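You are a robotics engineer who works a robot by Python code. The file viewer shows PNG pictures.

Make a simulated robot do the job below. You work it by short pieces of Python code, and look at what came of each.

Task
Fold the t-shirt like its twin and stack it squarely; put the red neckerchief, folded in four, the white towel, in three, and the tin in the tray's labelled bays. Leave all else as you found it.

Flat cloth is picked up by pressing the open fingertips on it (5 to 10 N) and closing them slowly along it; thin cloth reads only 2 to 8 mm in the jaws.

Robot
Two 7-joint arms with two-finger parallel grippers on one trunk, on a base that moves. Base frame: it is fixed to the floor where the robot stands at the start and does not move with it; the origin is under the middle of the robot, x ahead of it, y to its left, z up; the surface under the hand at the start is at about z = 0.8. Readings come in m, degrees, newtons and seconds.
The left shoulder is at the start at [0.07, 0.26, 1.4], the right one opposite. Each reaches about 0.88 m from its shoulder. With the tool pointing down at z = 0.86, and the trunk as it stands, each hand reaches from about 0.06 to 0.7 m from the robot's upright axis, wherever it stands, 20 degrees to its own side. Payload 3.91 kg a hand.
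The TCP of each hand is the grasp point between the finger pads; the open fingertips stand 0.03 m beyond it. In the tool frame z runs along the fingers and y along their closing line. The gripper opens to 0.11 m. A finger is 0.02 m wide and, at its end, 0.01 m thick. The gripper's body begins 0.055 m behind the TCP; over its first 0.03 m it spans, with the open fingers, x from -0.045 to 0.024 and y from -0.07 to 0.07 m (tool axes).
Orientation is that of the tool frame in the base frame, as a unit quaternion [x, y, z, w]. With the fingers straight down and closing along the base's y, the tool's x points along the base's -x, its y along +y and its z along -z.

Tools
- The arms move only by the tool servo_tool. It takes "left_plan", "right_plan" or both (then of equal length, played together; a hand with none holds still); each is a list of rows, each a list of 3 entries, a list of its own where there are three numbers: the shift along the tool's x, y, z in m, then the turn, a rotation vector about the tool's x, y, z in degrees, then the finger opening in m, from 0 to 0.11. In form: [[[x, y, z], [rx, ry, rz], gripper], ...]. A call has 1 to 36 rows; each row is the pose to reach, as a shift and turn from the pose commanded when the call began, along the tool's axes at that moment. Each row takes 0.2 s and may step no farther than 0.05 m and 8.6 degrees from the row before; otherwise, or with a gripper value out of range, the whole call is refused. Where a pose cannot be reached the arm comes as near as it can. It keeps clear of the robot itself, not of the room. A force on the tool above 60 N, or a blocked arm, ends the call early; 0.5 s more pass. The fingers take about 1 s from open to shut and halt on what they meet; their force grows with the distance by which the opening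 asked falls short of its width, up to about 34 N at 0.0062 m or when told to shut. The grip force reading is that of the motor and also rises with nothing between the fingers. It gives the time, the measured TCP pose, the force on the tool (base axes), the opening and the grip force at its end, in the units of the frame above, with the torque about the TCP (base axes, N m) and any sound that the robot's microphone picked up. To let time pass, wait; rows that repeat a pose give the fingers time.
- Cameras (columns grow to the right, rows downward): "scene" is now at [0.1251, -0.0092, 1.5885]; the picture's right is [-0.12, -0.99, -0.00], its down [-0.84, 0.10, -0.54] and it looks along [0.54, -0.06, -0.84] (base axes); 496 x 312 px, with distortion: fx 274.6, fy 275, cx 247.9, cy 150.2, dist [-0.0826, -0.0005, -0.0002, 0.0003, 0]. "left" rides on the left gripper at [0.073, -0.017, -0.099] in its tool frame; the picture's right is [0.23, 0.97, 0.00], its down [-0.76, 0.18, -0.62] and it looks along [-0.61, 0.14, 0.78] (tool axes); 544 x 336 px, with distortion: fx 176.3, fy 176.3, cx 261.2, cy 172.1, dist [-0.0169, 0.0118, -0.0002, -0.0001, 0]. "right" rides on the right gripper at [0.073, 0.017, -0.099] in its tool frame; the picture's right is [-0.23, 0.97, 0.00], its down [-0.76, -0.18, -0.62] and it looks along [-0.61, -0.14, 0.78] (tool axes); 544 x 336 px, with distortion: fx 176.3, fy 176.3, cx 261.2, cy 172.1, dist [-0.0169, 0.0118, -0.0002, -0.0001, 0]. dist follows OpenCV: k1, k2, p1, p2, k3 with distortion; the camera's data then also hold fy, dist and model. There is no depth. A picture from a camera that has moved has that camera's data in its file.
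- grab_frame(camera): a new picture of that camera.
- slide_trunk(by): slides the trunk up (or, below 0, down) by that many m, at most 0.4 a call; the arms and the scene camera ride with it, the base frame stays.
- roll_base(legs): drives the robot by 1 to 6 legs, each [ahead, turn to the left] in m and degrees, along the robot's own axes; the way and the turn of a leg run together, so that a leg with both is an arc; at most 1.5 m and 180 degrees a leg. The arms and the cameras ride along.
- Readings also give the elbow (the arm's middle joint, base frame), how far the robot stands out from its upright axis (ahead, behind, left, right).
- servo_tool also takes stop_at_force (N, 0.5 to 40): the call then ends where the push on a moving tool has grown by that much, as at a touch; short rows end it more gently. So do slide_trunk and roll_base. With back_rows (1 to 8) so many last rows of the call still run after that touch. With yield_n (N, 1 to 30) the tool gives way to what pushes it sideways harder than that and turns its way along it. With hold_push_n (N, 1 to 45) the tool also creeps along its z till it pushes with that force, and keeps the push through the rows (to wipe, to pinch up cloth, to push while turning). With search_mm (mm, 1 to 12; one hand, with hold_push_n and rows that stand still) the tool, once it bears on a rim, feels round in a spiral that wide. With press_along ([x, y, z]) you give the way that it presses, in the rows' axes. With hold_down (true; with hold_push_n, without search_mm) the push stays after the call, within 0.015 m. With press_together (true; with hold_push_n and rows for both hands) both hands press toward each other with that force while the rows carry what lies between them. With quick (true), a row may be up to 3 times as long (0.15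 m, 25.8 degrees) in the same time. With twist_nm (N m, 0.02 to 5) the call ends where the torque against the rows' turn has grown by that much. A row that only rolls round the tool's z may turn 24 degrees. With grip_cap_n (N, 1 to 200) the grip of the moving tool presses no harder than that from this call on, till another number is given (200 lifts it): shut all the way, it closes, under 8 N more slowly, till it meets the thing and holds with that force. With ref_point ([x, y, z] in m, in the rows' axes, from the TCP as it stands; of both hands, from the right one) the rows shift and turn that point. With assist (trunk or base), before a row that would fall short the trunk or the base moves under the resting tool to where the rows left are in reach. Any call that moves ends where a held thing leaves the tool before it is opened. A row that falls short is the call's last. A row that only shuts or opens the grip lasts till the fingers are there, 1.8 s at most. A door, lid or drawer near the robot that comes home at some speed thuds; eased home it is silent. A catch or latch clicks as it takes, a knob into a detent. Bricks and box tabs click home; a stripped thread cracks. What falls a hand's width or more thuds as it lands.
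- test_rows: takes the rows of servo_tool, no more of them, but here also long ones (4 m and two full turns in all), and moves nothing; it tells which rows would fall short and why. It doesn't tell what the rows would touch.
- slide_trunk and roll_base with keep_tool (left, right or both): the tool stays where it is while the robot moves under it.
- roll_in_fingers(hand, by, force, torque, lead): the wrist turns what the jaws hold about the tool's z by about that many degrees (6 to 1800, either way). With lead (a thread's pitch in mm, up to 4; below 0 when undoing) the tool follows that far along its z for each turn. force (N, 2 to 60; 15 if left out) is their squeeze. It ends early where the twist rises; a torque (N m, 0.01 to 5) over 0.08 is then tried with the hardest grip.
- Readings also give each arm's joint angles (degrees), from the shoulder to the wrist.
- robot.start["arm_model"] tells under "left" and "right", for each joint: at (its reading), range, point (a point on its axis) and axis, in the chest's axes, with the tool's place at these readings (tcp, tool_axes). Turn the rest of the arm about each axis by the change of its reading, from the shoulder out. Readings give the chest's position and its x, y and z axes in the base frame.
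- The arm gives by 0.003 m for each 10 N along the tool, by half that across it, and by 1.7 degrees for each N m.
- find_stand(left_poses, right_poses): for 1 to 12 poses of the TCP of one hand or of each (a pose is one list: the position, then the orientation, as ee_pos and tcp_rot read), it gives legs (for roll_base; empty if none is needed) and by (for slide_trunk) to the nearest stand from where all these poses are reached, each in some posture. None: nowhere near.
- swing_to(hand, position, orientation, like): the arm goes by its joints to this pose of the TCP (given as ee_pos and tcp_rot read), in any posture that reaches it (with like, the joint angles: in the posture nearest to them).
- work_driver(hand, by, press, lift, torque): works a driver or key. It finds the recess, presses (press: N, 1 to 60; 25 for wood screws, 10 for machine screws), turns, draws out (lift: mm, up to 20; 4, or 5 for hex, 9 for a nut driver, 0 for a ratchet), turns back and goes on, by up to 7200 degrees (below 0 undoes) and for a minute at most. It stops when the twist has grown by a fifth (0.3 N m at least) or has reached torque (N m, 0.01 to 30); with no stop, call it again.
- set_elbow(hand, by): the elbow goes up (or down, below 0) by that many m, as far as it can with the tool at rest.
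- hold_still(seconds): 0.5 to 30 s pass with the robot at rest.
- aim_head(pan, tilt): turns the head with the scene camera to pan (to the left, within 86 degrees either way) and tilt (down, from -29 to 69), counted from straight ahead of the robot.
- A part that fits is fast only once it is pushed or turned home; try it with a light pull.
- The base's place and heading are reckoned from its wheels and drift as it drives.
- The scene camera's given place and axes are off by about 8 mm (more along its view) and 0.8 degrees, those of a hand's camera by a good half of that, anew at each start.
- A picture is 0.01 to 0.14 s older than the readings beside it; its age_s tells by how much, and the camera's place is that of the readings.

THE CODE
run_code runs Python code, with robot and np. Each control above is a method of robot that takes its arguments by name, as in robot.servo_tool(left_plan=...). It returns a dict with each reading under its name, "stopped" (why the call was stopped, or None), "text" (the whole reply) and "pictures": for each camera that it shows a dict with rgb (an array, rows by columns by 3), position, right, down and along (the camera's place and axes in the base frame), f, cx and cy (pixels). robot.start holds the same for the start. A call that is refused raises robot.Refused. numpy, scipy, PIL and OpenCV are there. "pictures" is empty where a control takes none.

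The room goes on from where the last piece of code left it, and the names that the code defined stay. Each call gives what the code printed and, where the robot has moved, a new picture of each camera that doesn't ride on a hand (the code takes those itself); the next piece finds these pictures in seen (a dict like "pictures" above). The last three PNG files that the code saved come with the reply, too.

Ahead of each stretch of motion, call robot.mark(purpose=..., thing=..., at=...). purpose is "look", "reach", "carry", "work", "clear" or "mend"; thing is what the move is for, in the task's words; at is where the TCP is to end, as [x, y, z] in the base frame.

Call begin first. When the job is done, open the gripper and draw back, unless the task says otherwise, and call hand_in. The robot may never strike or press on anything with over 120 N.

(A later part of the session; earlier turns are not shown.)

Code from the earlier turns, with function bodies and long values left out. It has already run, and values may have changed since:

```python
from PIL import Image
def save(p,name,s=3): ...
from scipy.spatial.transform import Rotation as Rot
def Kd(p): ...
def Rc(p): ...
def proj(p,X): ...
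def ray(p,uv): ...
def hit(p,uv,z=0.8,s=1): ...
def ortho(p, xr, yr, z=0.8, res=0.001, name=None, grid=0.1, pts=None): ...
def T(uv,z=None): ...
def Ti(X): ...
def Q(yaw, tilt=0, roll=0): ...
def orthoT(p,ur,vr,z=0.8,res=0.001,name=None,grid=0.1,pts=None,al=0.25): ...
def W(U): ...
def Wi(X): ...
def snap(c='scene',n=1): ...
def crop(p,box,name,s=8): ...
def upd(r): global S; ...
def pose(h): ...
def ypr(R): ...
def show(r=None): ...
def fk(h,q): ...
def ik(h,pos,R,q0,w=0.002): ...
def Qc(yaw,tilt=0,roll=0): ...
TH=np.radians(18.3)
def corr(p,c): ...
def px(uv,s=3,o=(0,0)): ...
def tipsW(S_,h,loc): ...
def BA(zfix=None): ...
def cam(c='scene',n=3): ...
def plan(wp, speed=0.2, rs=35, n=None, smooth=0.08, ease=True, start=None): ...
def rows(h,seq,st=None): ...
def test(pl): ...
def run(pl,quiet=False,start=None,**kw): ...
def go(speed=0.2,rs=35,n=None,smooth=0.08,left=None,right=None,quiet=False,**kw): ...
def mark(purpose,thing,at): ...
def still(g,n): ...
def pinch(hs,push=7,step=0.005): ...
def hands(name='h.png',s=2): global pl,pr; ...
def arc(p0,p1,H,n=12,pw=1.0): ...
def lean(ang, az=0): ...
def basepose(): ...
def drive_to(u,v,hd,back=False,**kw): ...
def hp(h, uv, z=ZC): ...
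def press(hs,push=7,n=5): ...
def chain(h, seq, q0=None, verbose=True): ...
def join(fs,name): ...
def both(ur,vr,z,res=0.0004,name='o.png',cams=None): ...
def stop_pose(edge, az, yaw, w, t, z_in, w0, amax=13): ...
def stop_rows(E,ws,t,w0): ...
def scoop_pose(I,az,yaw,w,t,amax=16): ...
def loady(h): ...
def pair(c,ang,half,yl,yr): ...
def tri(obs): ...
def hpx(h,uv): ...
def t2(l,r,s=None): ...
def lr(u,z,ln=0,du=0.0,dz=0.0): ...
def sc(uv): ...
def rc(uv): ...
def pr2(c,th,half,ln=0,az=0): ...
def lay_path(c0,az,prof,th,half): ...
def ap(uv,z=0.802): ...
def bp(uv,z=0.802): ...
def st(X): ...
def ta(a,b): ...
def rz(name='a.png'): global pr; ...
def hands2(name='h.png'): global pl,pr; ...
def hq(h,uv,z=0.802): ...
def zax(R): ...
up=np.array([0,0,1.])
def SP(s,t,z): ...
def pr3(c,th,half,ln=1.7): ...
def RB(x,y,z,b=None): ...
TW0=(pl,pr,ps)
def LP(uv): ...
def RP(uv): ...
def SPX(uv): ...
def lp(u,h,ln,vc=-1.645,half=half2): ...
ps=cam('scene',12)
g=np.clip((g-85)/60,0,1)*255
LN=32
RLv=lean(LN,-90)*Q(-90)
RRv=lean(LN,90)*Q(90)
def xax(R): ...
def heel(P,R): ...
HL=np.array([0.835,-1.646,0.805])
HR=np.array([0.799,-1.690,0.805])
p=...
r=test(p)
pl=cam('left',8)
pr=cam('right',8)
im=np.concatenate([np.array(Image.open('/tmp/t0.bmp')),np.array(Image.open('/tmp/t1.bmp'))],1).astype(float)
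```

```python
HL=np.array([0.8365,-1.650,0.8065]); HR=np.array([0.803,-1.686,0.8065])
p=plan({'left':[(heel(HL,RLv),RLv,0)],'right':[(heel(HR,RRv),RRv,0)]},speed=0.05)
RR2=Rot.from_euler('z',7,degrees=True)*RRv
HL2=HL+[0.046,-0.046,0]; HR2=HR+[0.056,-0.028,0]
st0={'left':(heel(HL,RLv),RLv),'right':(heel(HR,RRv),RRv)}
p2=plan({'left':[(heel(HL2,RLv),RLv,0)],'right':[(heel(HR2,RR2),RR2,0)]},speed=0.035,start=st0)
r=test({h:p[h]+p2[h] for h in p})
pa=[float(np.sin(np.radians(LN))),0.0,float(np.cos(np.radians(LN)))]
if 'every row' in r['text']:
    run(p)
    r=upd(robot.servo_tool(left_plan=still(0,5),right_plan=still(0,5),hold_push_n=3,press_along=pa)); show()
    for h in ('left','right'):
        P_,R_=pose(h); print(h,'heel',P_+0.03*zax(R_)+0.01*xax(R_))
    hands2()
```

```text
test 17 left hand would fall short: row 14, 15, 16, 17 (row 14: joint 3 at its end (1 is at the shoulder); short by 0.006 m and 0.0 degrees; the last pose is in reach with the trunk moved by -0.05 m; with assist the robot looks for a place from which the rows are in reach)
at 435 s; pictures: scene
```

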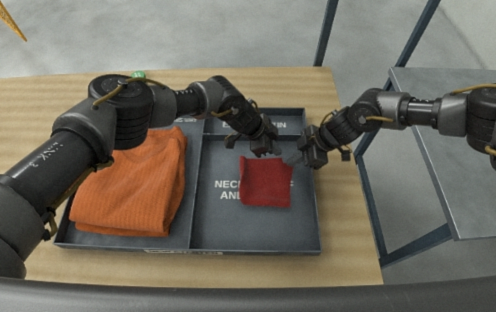

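```python
r=upd(robot.slide_trunk(by=-0.07,keep_tool='both')); show()
p=plan({'left':[(heel(HL,RLv),RLv,0)],'right':[(heel(HR,RRv),RRv,0)]},speed=0.05)
r=test({h:p[h]+p2[h] for h in p})
if 'every row' in r['text']:
    run(p)
    r=upd(robot.servo_tool(left_plan=still(0,5),right_plan=still(0,5),hold_push_n=3,press_along=pa)); show()
    for h in ('left','right'):
        P_,R_=pose(h); print(h,'heel',P_+0.03*zax(R_)+0.01*xax(R_))
    hands2()
```

```text
t 437.0 stopped None base [ 0.2709 -1.5717  1.2792] 0.8000000000000007
  left [ 0.8366 -1.6374  0.8581] ypr [-90.   31.9   0.5] F [ 0.3 -0.3  0.2] w 0.0 ff 26.7 elb [ 0.702 -1.322  1.177] q [75.8, 1.8, -107.3, 63.7, -39.5, 9.3, 63.4]
  right [ 0.8006 -1.6982  0.858 ] ypr [89.6 31.6 -0.3] F [ 0.3  0.2 -0.1] w 0.0 ff 23.6 elb [ 0.671 -2.005  1.192] q [76.5, 32.8, -108.1, 90.2, -37.8, 5.8, 56.7]
test 17 every row is in reach
t 438.6 stopped None base [ 0.2706 -1.5718  1.2792] 0.8000000000000007
  left [ 0.8358 -1.6429  0.8372] ypr [-90.   32.3  -0.3] F [-0.  -0.4  1. ] w 0.0 ff 25.9 elb [ 0.697 -1.336  1.162] q [73.5, -0.2, -108.2, 58.7, -38.3, 11.4, 61.1]
  right [ 0.8025 -1.6936  0.8374] ypr [90.2 32.2 -0.3] F [0.3 0.3 2.2] w 0.0 ff 24.2 elb [ 0.671 -1.996  1.177] q [74.1, 31.2, -108.3, 86.4, -36.2, 6.8, 54.2]
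   ["left joints allow a turn about the tool's z of: [260.0, -180.0]", "right joints allow a turn about the tool's z of: [130.0, -240.0]"]
t 439.9 stopped None base [ 0.2705 -1.5717  1.2792] 0.8000000000000007
  left [ 0.8362 -1.6429  0.837 ] ypr [-90.   32.2  -0.2] F [ 0.4 -0.3  3.1] w 0.0 ff 26.2 elb [ 0.697 -1.336  1.162] q [73.4, -0.3, -108.2, 58.5, -38.3, 11.5, 61.1]
  right [ 0.8025 -1.6936  0.8374] ypr [90.2 32.2 -0.3] F [0.5 0.3 2.4] w 0.0 ff 24.1 elb [ 0.671 -1.996  1.177] q [74.1, 31.2, -108.3, 86.4, -36.2, 6.8, 54.2]
   ["left joints allow a turn about the tool's z of: [260.0, -180.0]", "right joints allow a turn about the tool's z of: [130.0, -240.0]"]
left heel [ 0.8361 -1.6504  0.8063]
right heel [ 0.8026 -1.686   0.8067]
at 440 s; pictures: scene, h.png
```

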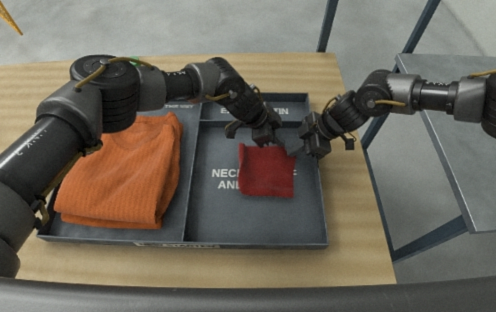

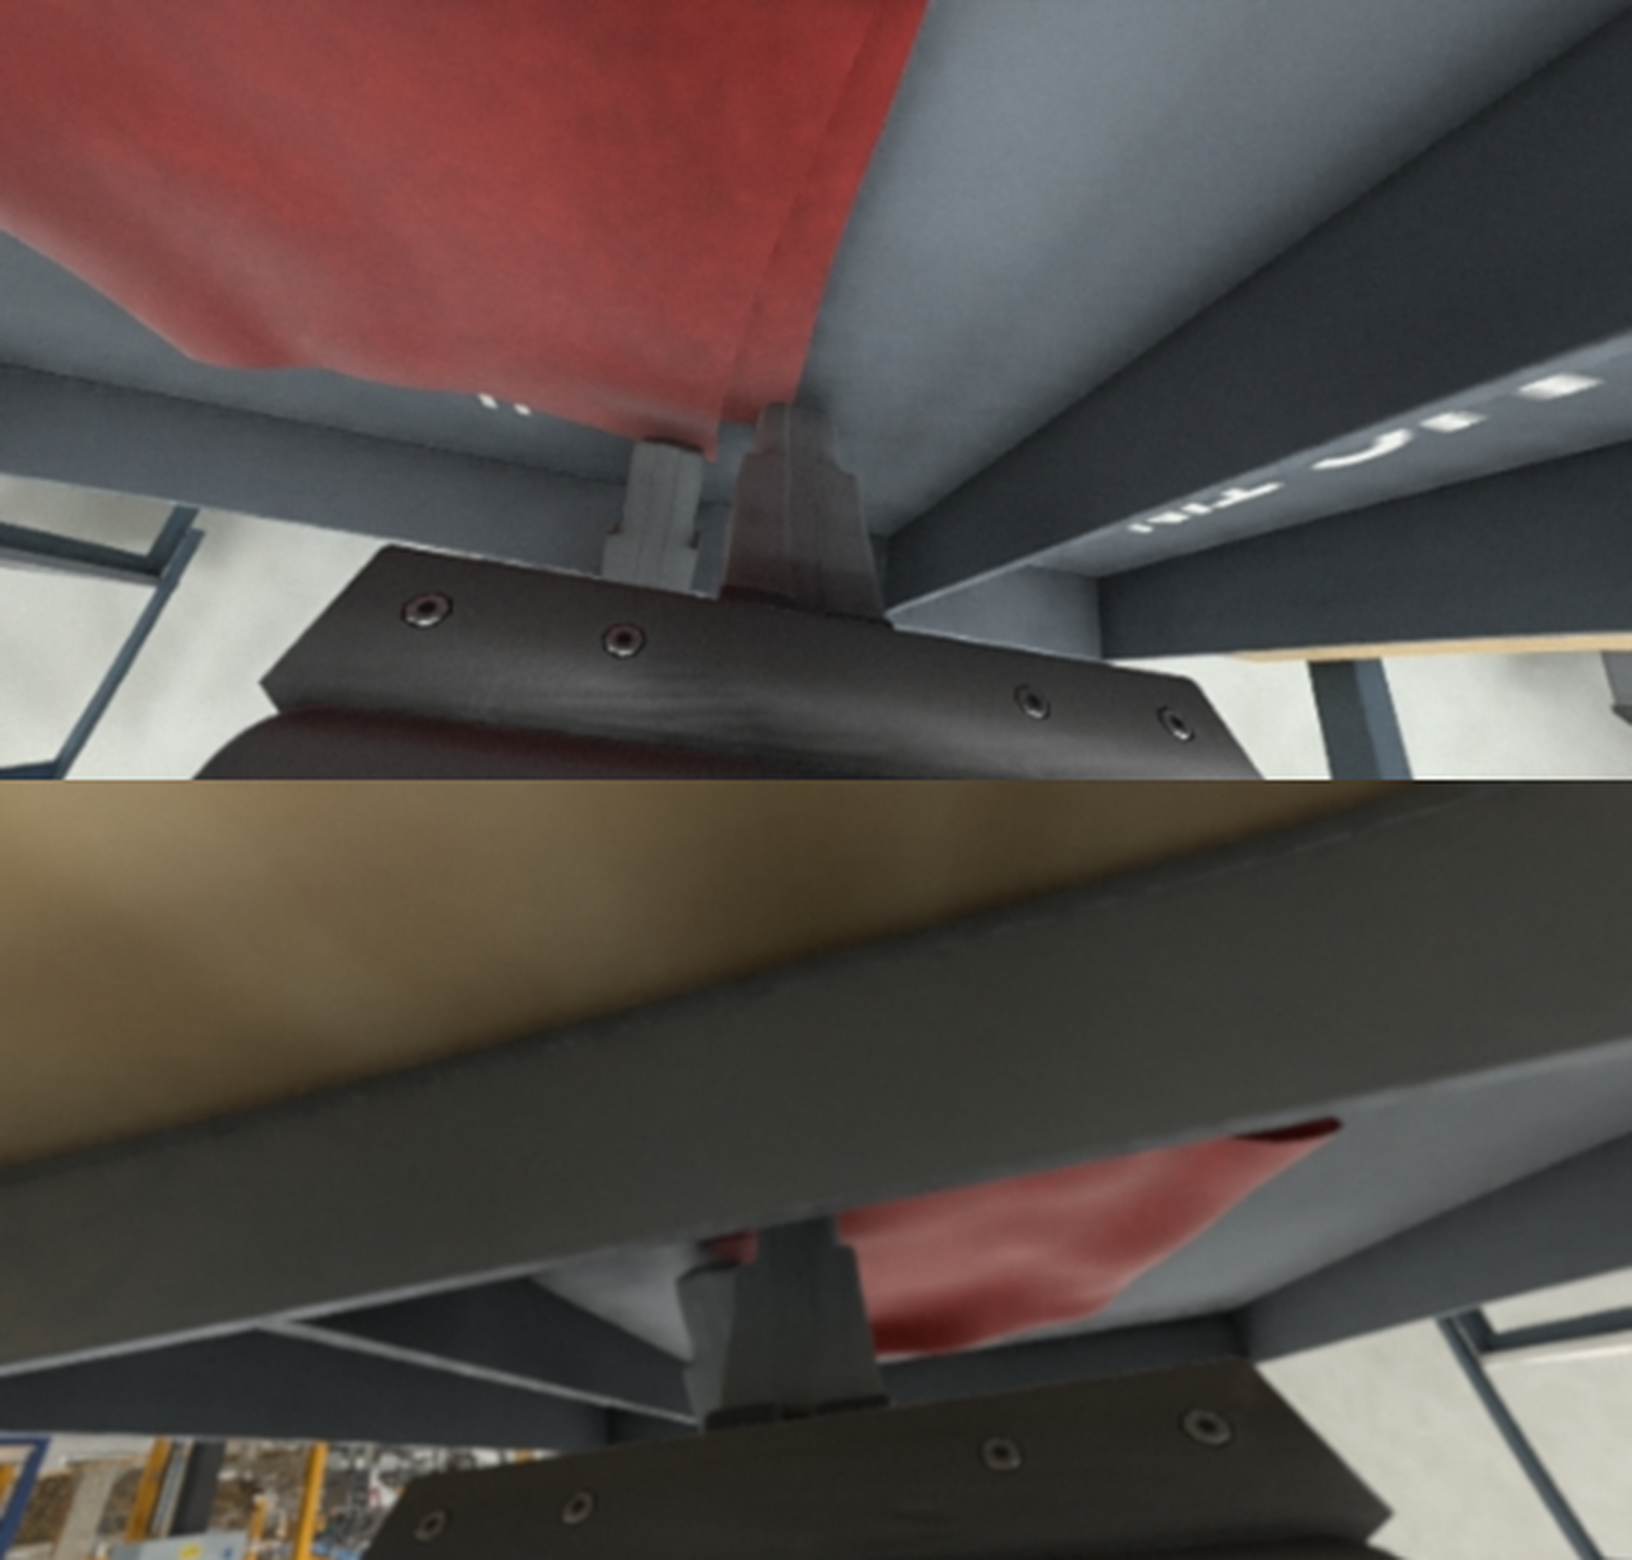

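```python
r=run(p2,start=st0,hold_push_n=3,press_along=pa)
hands2(); ps=cam('scene',5)
orthoT(ps,(0.65,0.95),(-1.8,-1.5),z=0.806,res=0.0004,name='o.png',grid=0.05)
```

```text
t 442.9 stopped None base [ 0.2701 -1.5714  1.2791] 0.8000000000000007
  left [ 0.8818 -1.6886  0.8369] ypr [-90.1  32.2  -0.4] F [-0.3  0.2  3.4] w 0.0 ff 26.0 elb [ 0.664 -1.455  1.153] q [71.3, -19.3, -119.8, 21.1, -36.5, 34.2, 59.0]
  right [ 0.8587 -1.7208  0.8374] ypr [97.  32.   0.2] F [-0.2  0.4  3.4] w 0.0 ff 24.2 elb [ 0.689 -1.961  1.187] q [76.7, 25.3, -111.8, 66.8, -39.6, 24.3, 42.0]
   ["left joints allow a turn about the tool's z of: [260.0, -50.0]", "right joints allow a turn about the tool's z of: [160.0, -230.0]"]
at 443 s; pictures: scene, h.png, o.png
```

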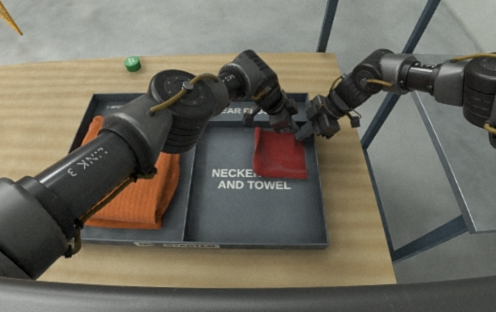

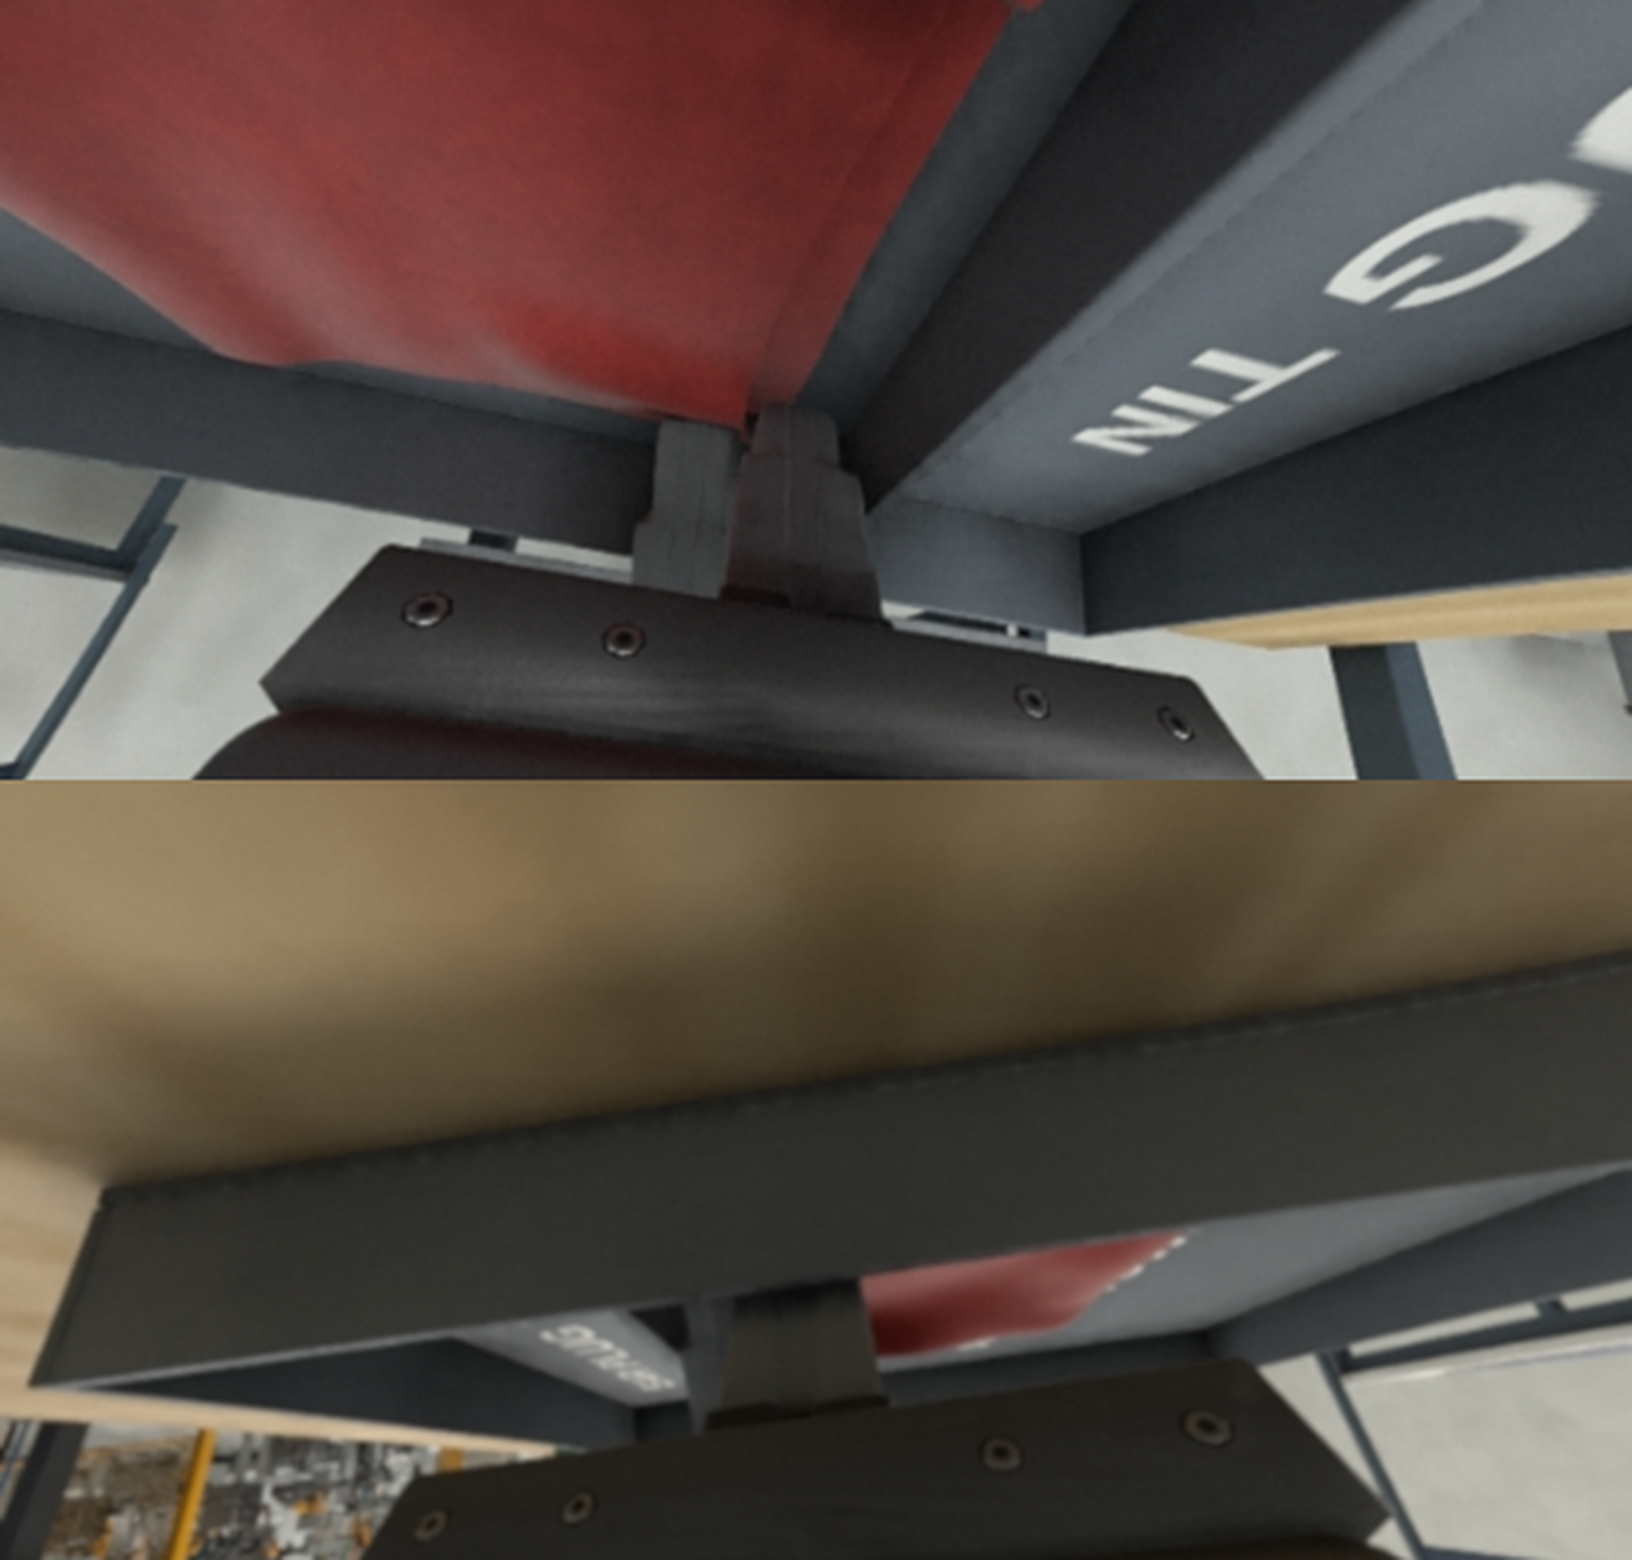

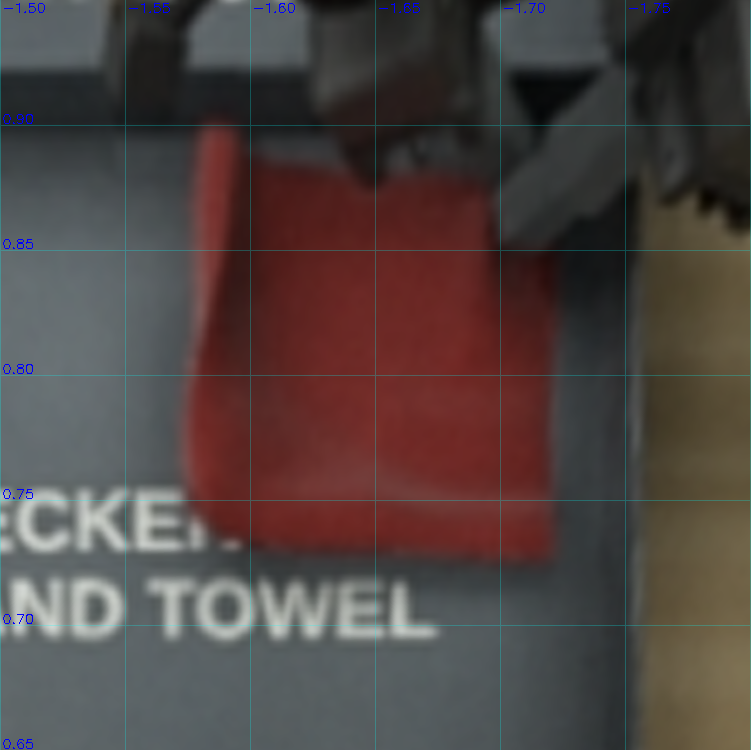

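```python
pL0,pR0=pose('left')[0],pose('right')[0]
LE=(RB(0.45,0.20,1.02),Q(-90)); RE=(RB(0.45,-0.24,1.02),Q(90))
p=plan({'left':[(pL0+[-0.002,0.006,0.03],None,0),(LE[0],LE[1],0.05)],'right':[(pR0+[0,-0.004,0.03],None,0),(RE[0],RE[1],0.05)]},speed=0.2)
r=test(p)
if 'every row' in r['text']:
    mark('clear','red neckerchief',RE[0])
    run(p); hands2(); ps=cam('scene',8); save(ps,'s.png',3)
    orthoT(ps,(0.65,0.95),(-1.8,-1.5),z=0.806,res=0.0004,name='o.png',grid=0.05)
```

```text
test 13 every row is in reach
t 446.2 stopped None base [ 0.2711 -1.5717  1.2784] 0.8000000000000007
  left [ 0.7166 -1.3659  1.0191] ypr [-90.   -0.   -0.2] F [ 0.2 -0.1  0.2] w 0.0487 ff 0.0 elb [ 0.669 -1.149  1.363] q [106.1, 28.6, -112.8, 120.6, -70.1, 4.9, 89.1]
  right [ 0.7243 -1.8058  1.0187] ypr [90.  -0.2  0. ] F [ 0.3  0.3 -0.4] w 0.051 ff 0.1 elb [ 0.663 -2.021  1.359] q [106.5, 35.3, -113.8, 121.7, -71.2, 4.2, 85.2]
   ["left joints allow a turn about the tool's z of: [260.0, -80.0]", "right joints allow a turn about the tool's z of: [80.0, -260.0]"]
at 446 s; pictures: scene, h.png, s.png, o.png
```

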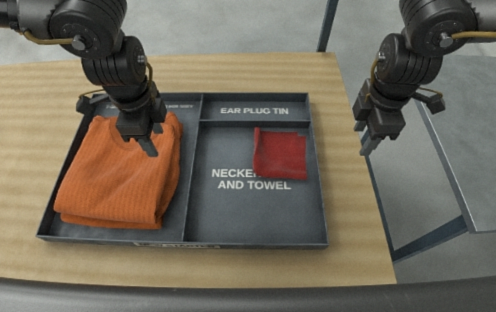

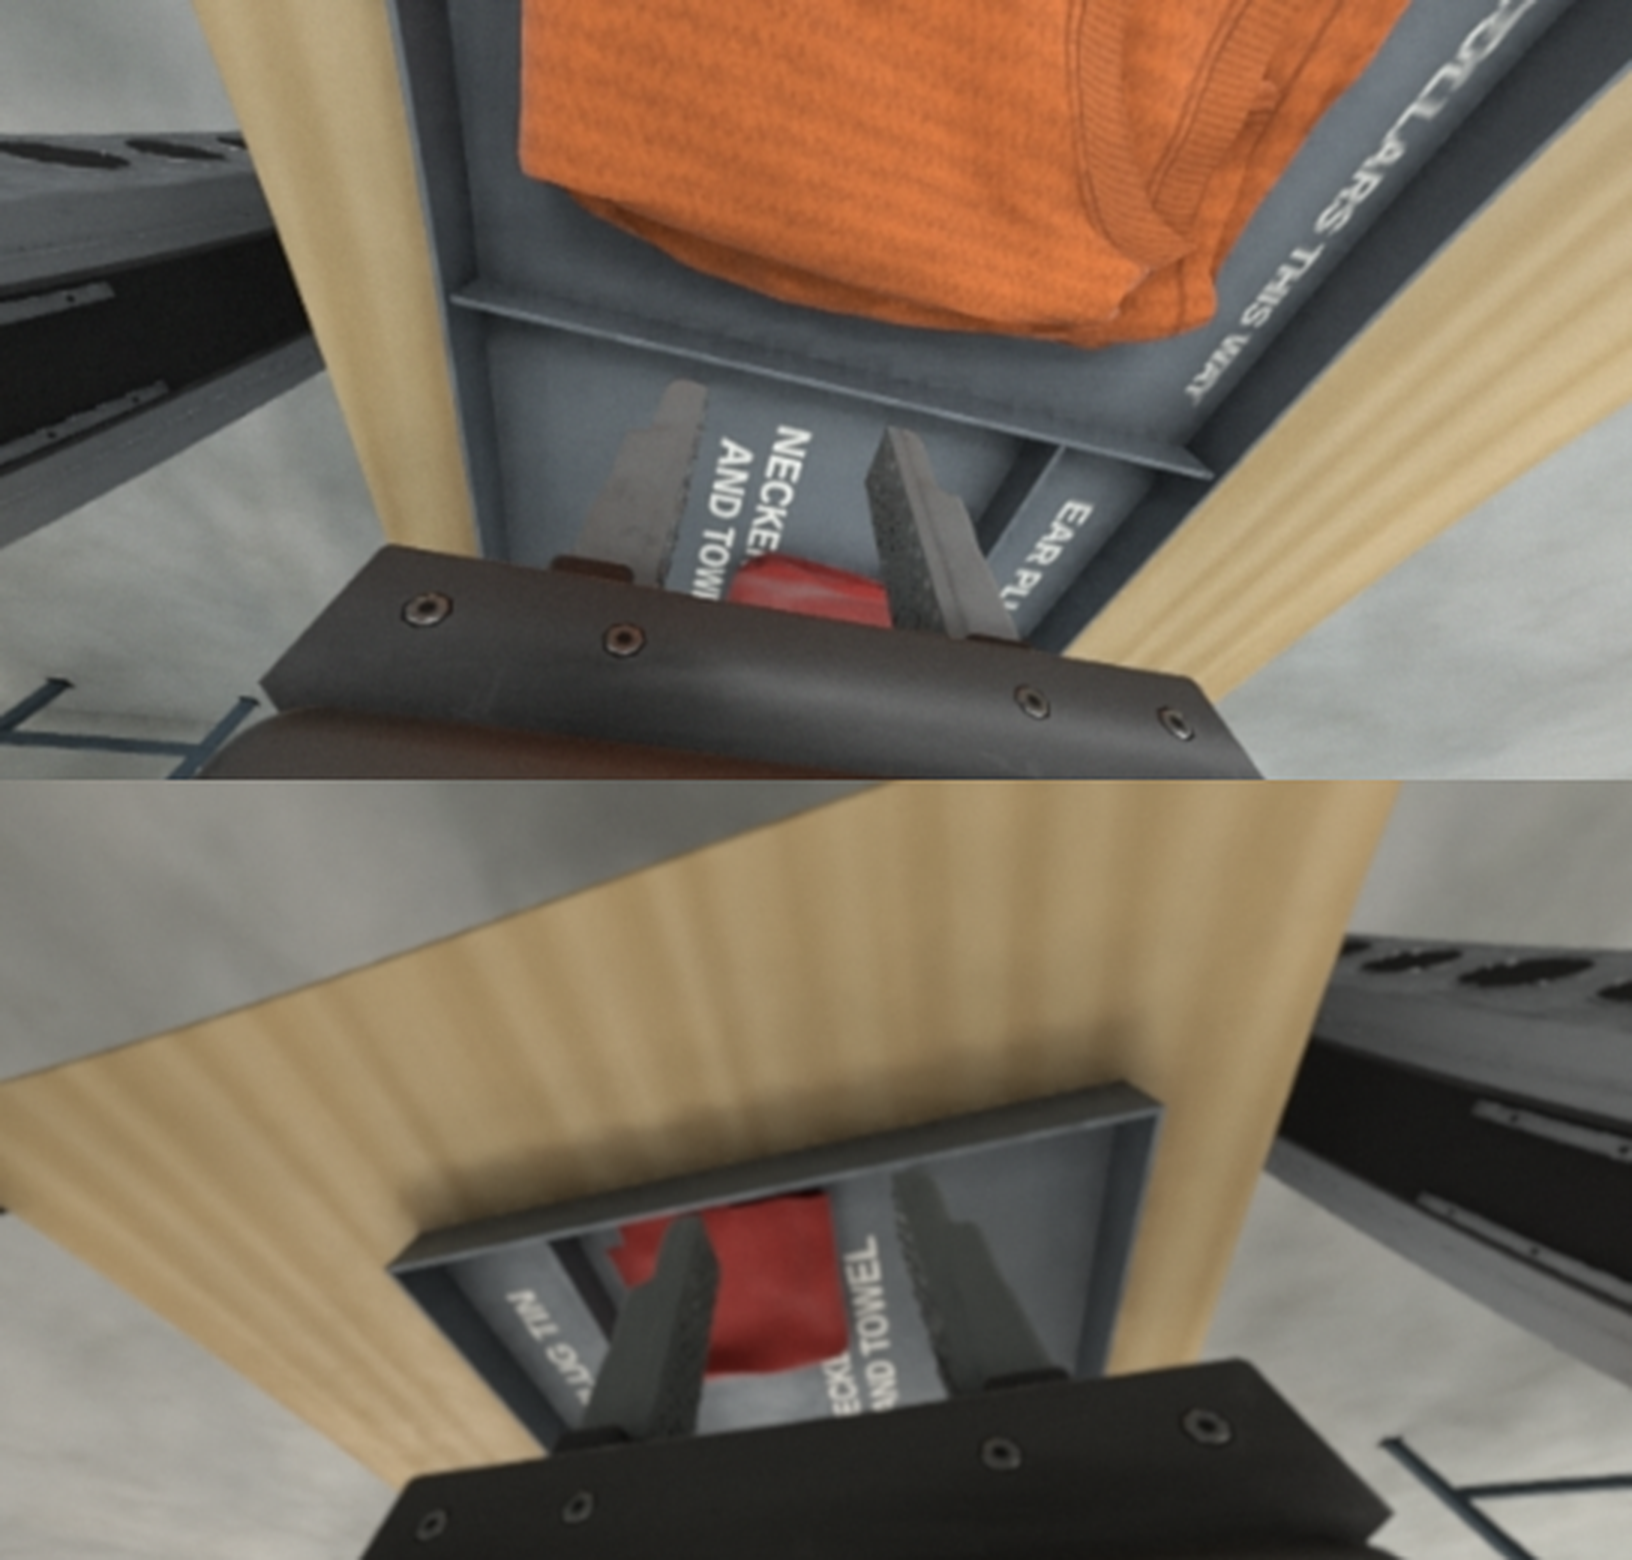

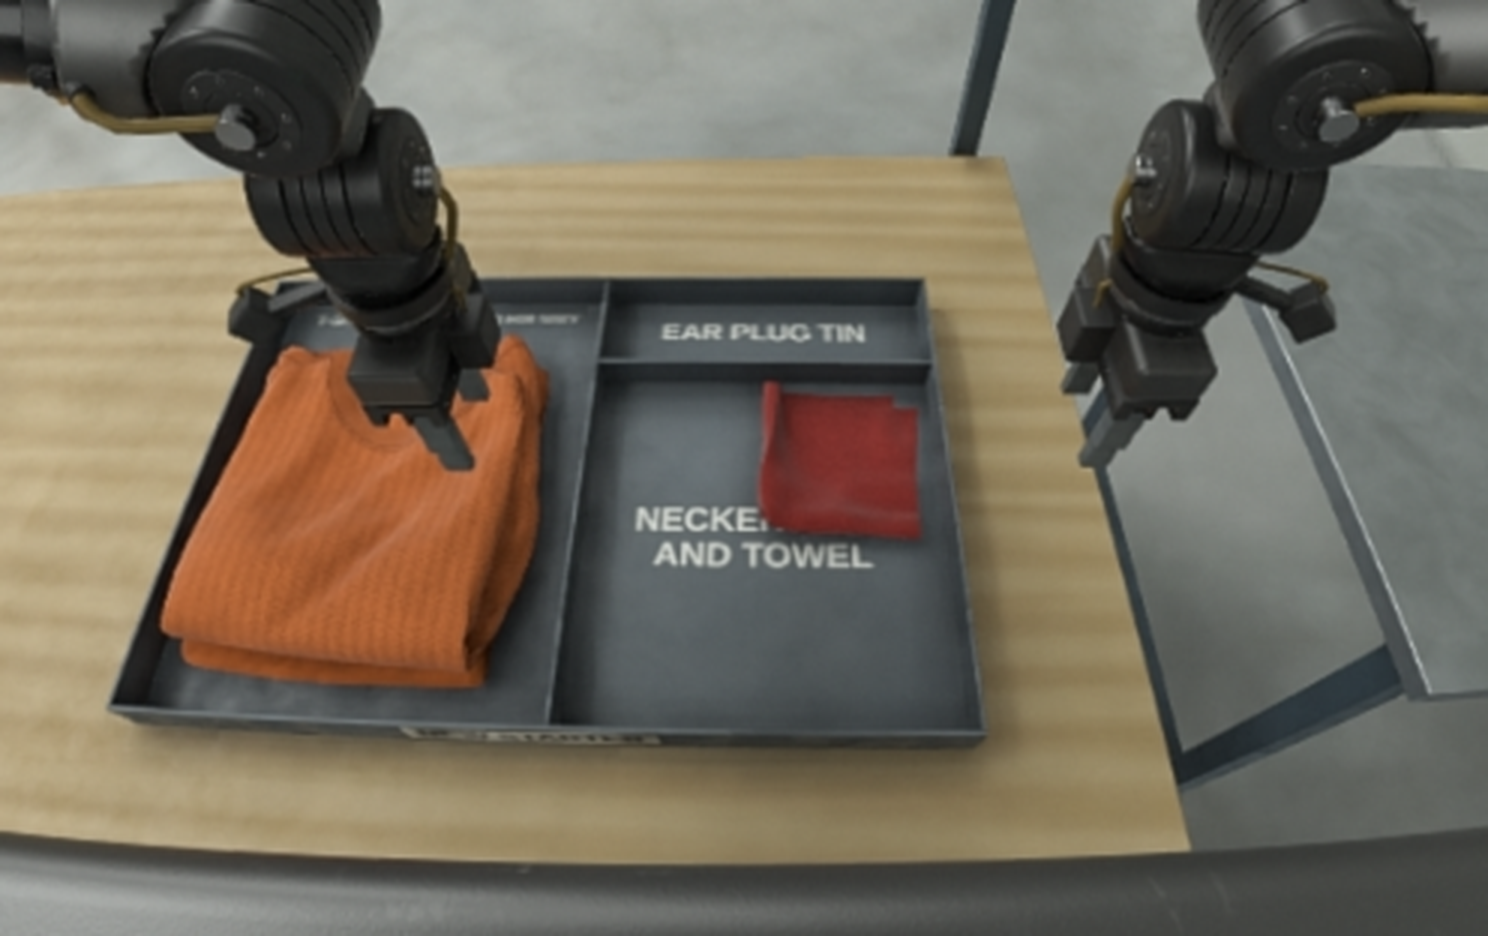

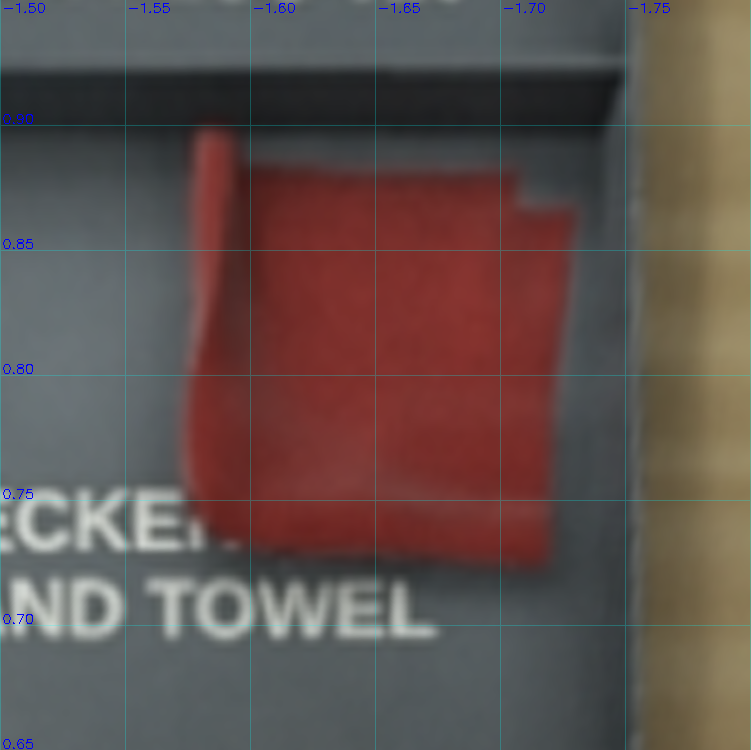

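```python
tl,tr,ts=TW0
def enh(p,box,s,lo=40,hi=235):
    x0,y0,x1,y1=box; im=p['rgb'][y0:y1,x0:x1].astype(float); im=np.clip((im-lo)/(hi-lo),0,1)*255
    return Image.fromarray(im.astype(np.uint8)).resize(((x1-x0)*s,(y1-y0)*s),Image.BICUBIC)
enh(tl,(345,40,515,205),7).save('a.png'); enh(tr,(45,80,185,210),8,30,200).save('b.png')
```

```text
at 446 s; pictures: a.png, b.png
```

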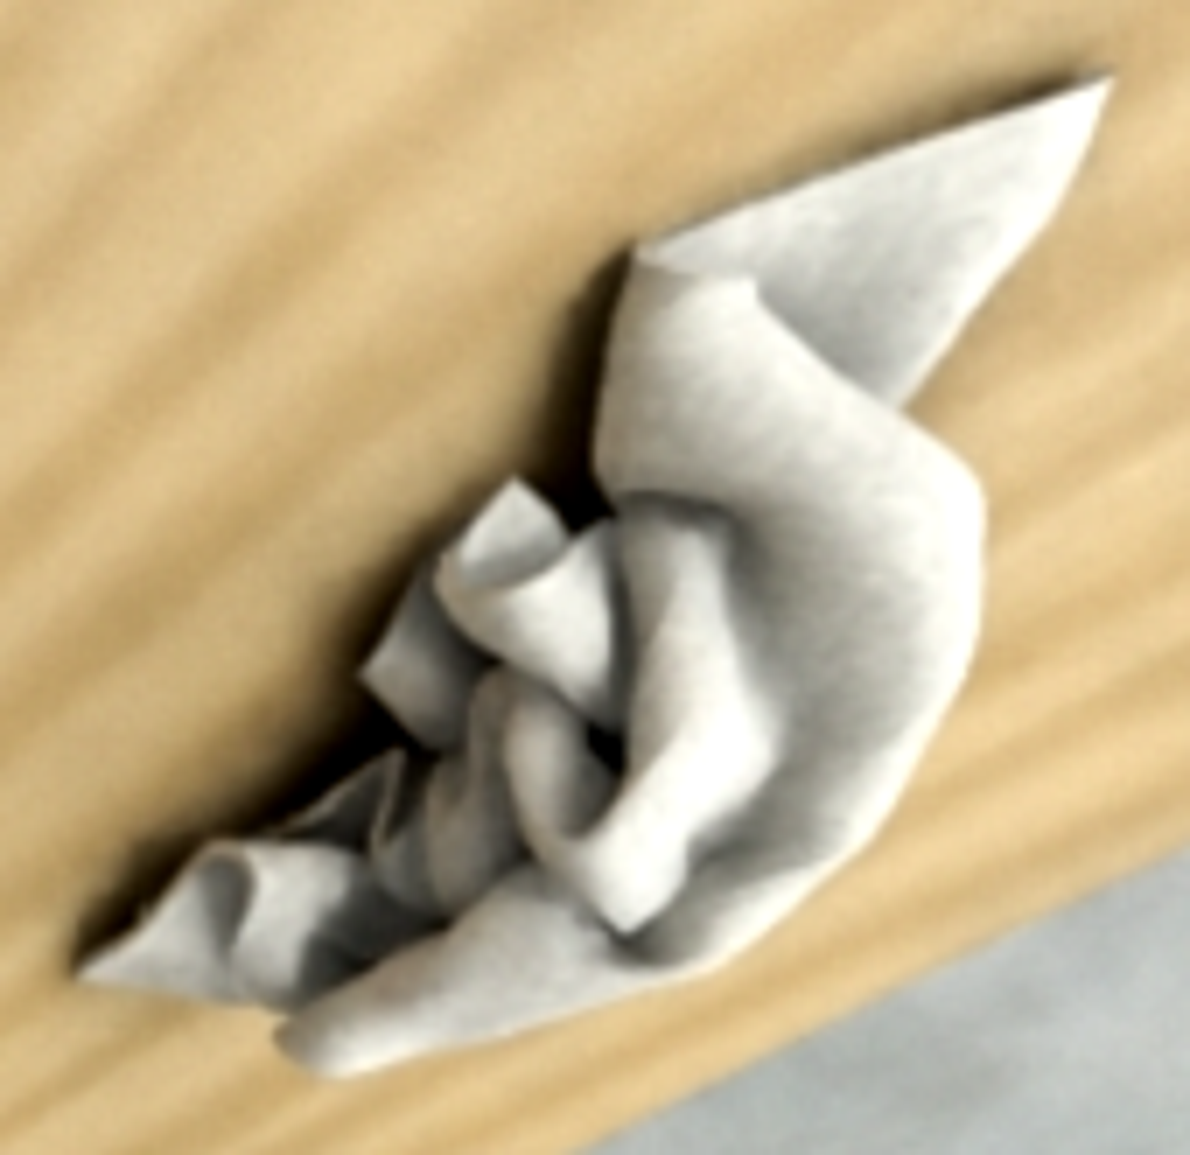

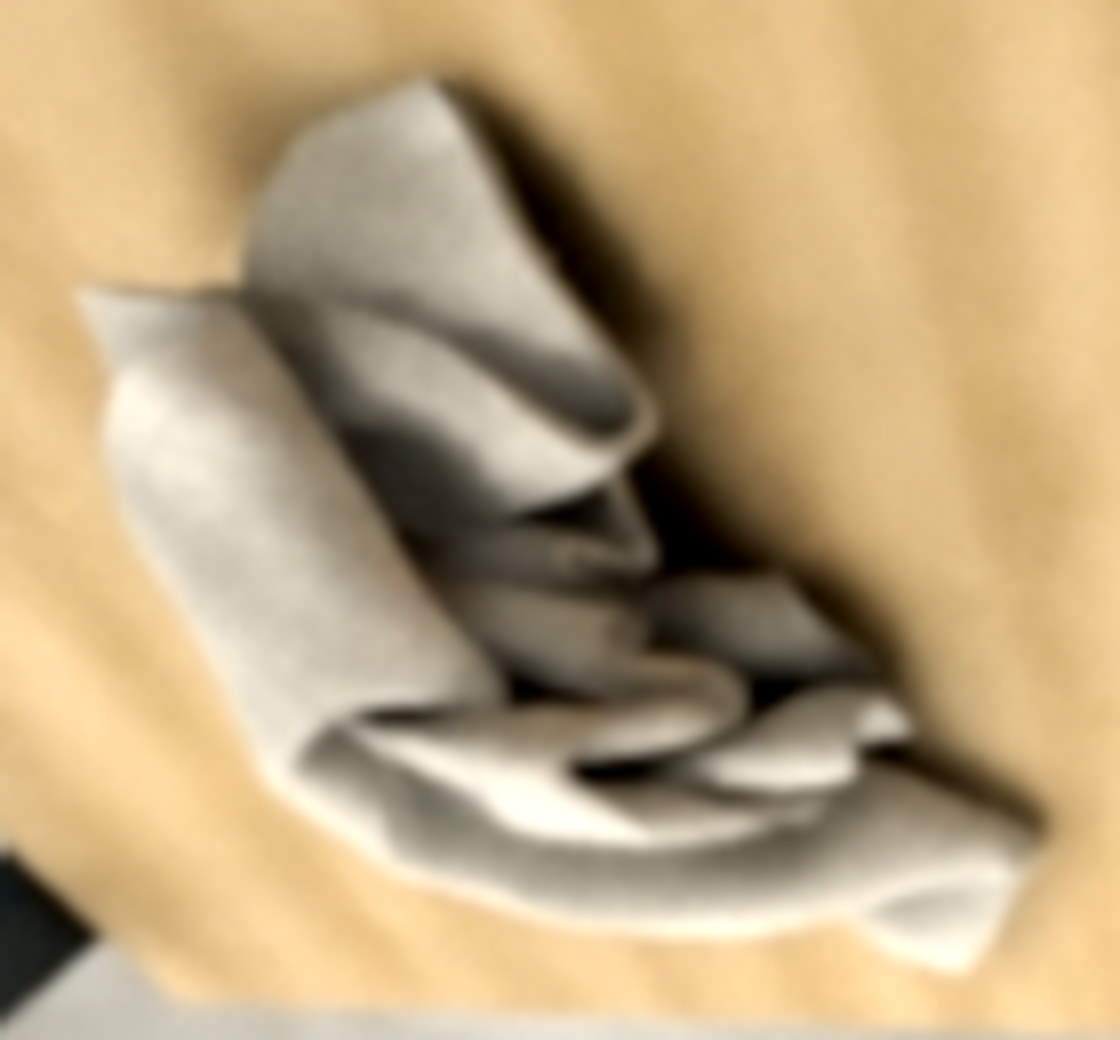

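```python
BAY=dict(u0=0.546,u1=0.902,v0=-1.416,v1=-1.744,neck_u=0.722,neck_v=-1.575,stand=basepose(),tin=(1.178,-1.1335))
mark('reach','white towel',[0.95,-0.15,0.85])
u0,v0,h0=basepose()
r=upd(robot.roll_base(legs=[[0,float(91.5-h0)]])); show()
u0,v0,h0=basepose()
d=(-0.345-v0)/np.sin(np.radians(h0)); ue=u0+d*np.cos(np.radians(h0)); print(d,ue)
if ue<0.285:
    rho=float(np.clip((0.33-ue)/0.83,0.05,0.14)); d=(-0.255-rho*0.985-v0)/np.sin(np.radians(h0))
    r=upd(robot.roll_base(legs=[[float(d),0],[float(rho*np.radians(h0-10)),float(9-h0)]])); show()
ps=cam('scene',5); save(ps,'s.png',3); hands2()
```

```text
t 450.9 stopped None base [ 0.2706 -1.5714  1.2784] 91.60000000000001
  left [ 0.0583 -1.1292  1.0187] ypr [ 1.4 -0.  -0.2] F [-0.   0.2  0.3] w 0.0487 ff 0.0 elb [-0.158 -1.179  1.362] q [106.0, 28.6, -112.7, 120.6, -70.2, 4.9, 89.6]
  right [ 0.4974 -1.1143  1.0191] ypr [-179.1   -0.1    0. ] F [-0.4  0.3 -0.1] w 0.051 ff 0.0 elb [ 0.714 -1.172  1.359] q [106.5, 35.2, -113.6, 121.5, -71.3, 4.3, 85.2]
1.2268511199505685 0.23632870525424482
t 460.9 stopped None base [ 0.3399 -0.2659  1.2784] 10.0
  left [0.7483 0.0057 1.0185] ypr [-80.6  -0.1  -0.2] F [0.1 0.2 0.4] w 0.0487 ff 0.0 elb [0.669 0.213 1.362] q [105.9, 28.6, -112.7, 120.6, -70.3, 4.8, 89.6]
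  right [ 0.824  -0.427   1.0186] ypr [98.9 -0.   0. ] F [ 0.3  0.2 -0.2] w 0.051 ff 0.0 elb [ 0.797 -0.648  1.358] q [106.4, 35.2, -113.6, 121.5, -71.3, 4.2, 85.2]
at 461 s; pictures: scene, s.png, h.png
```

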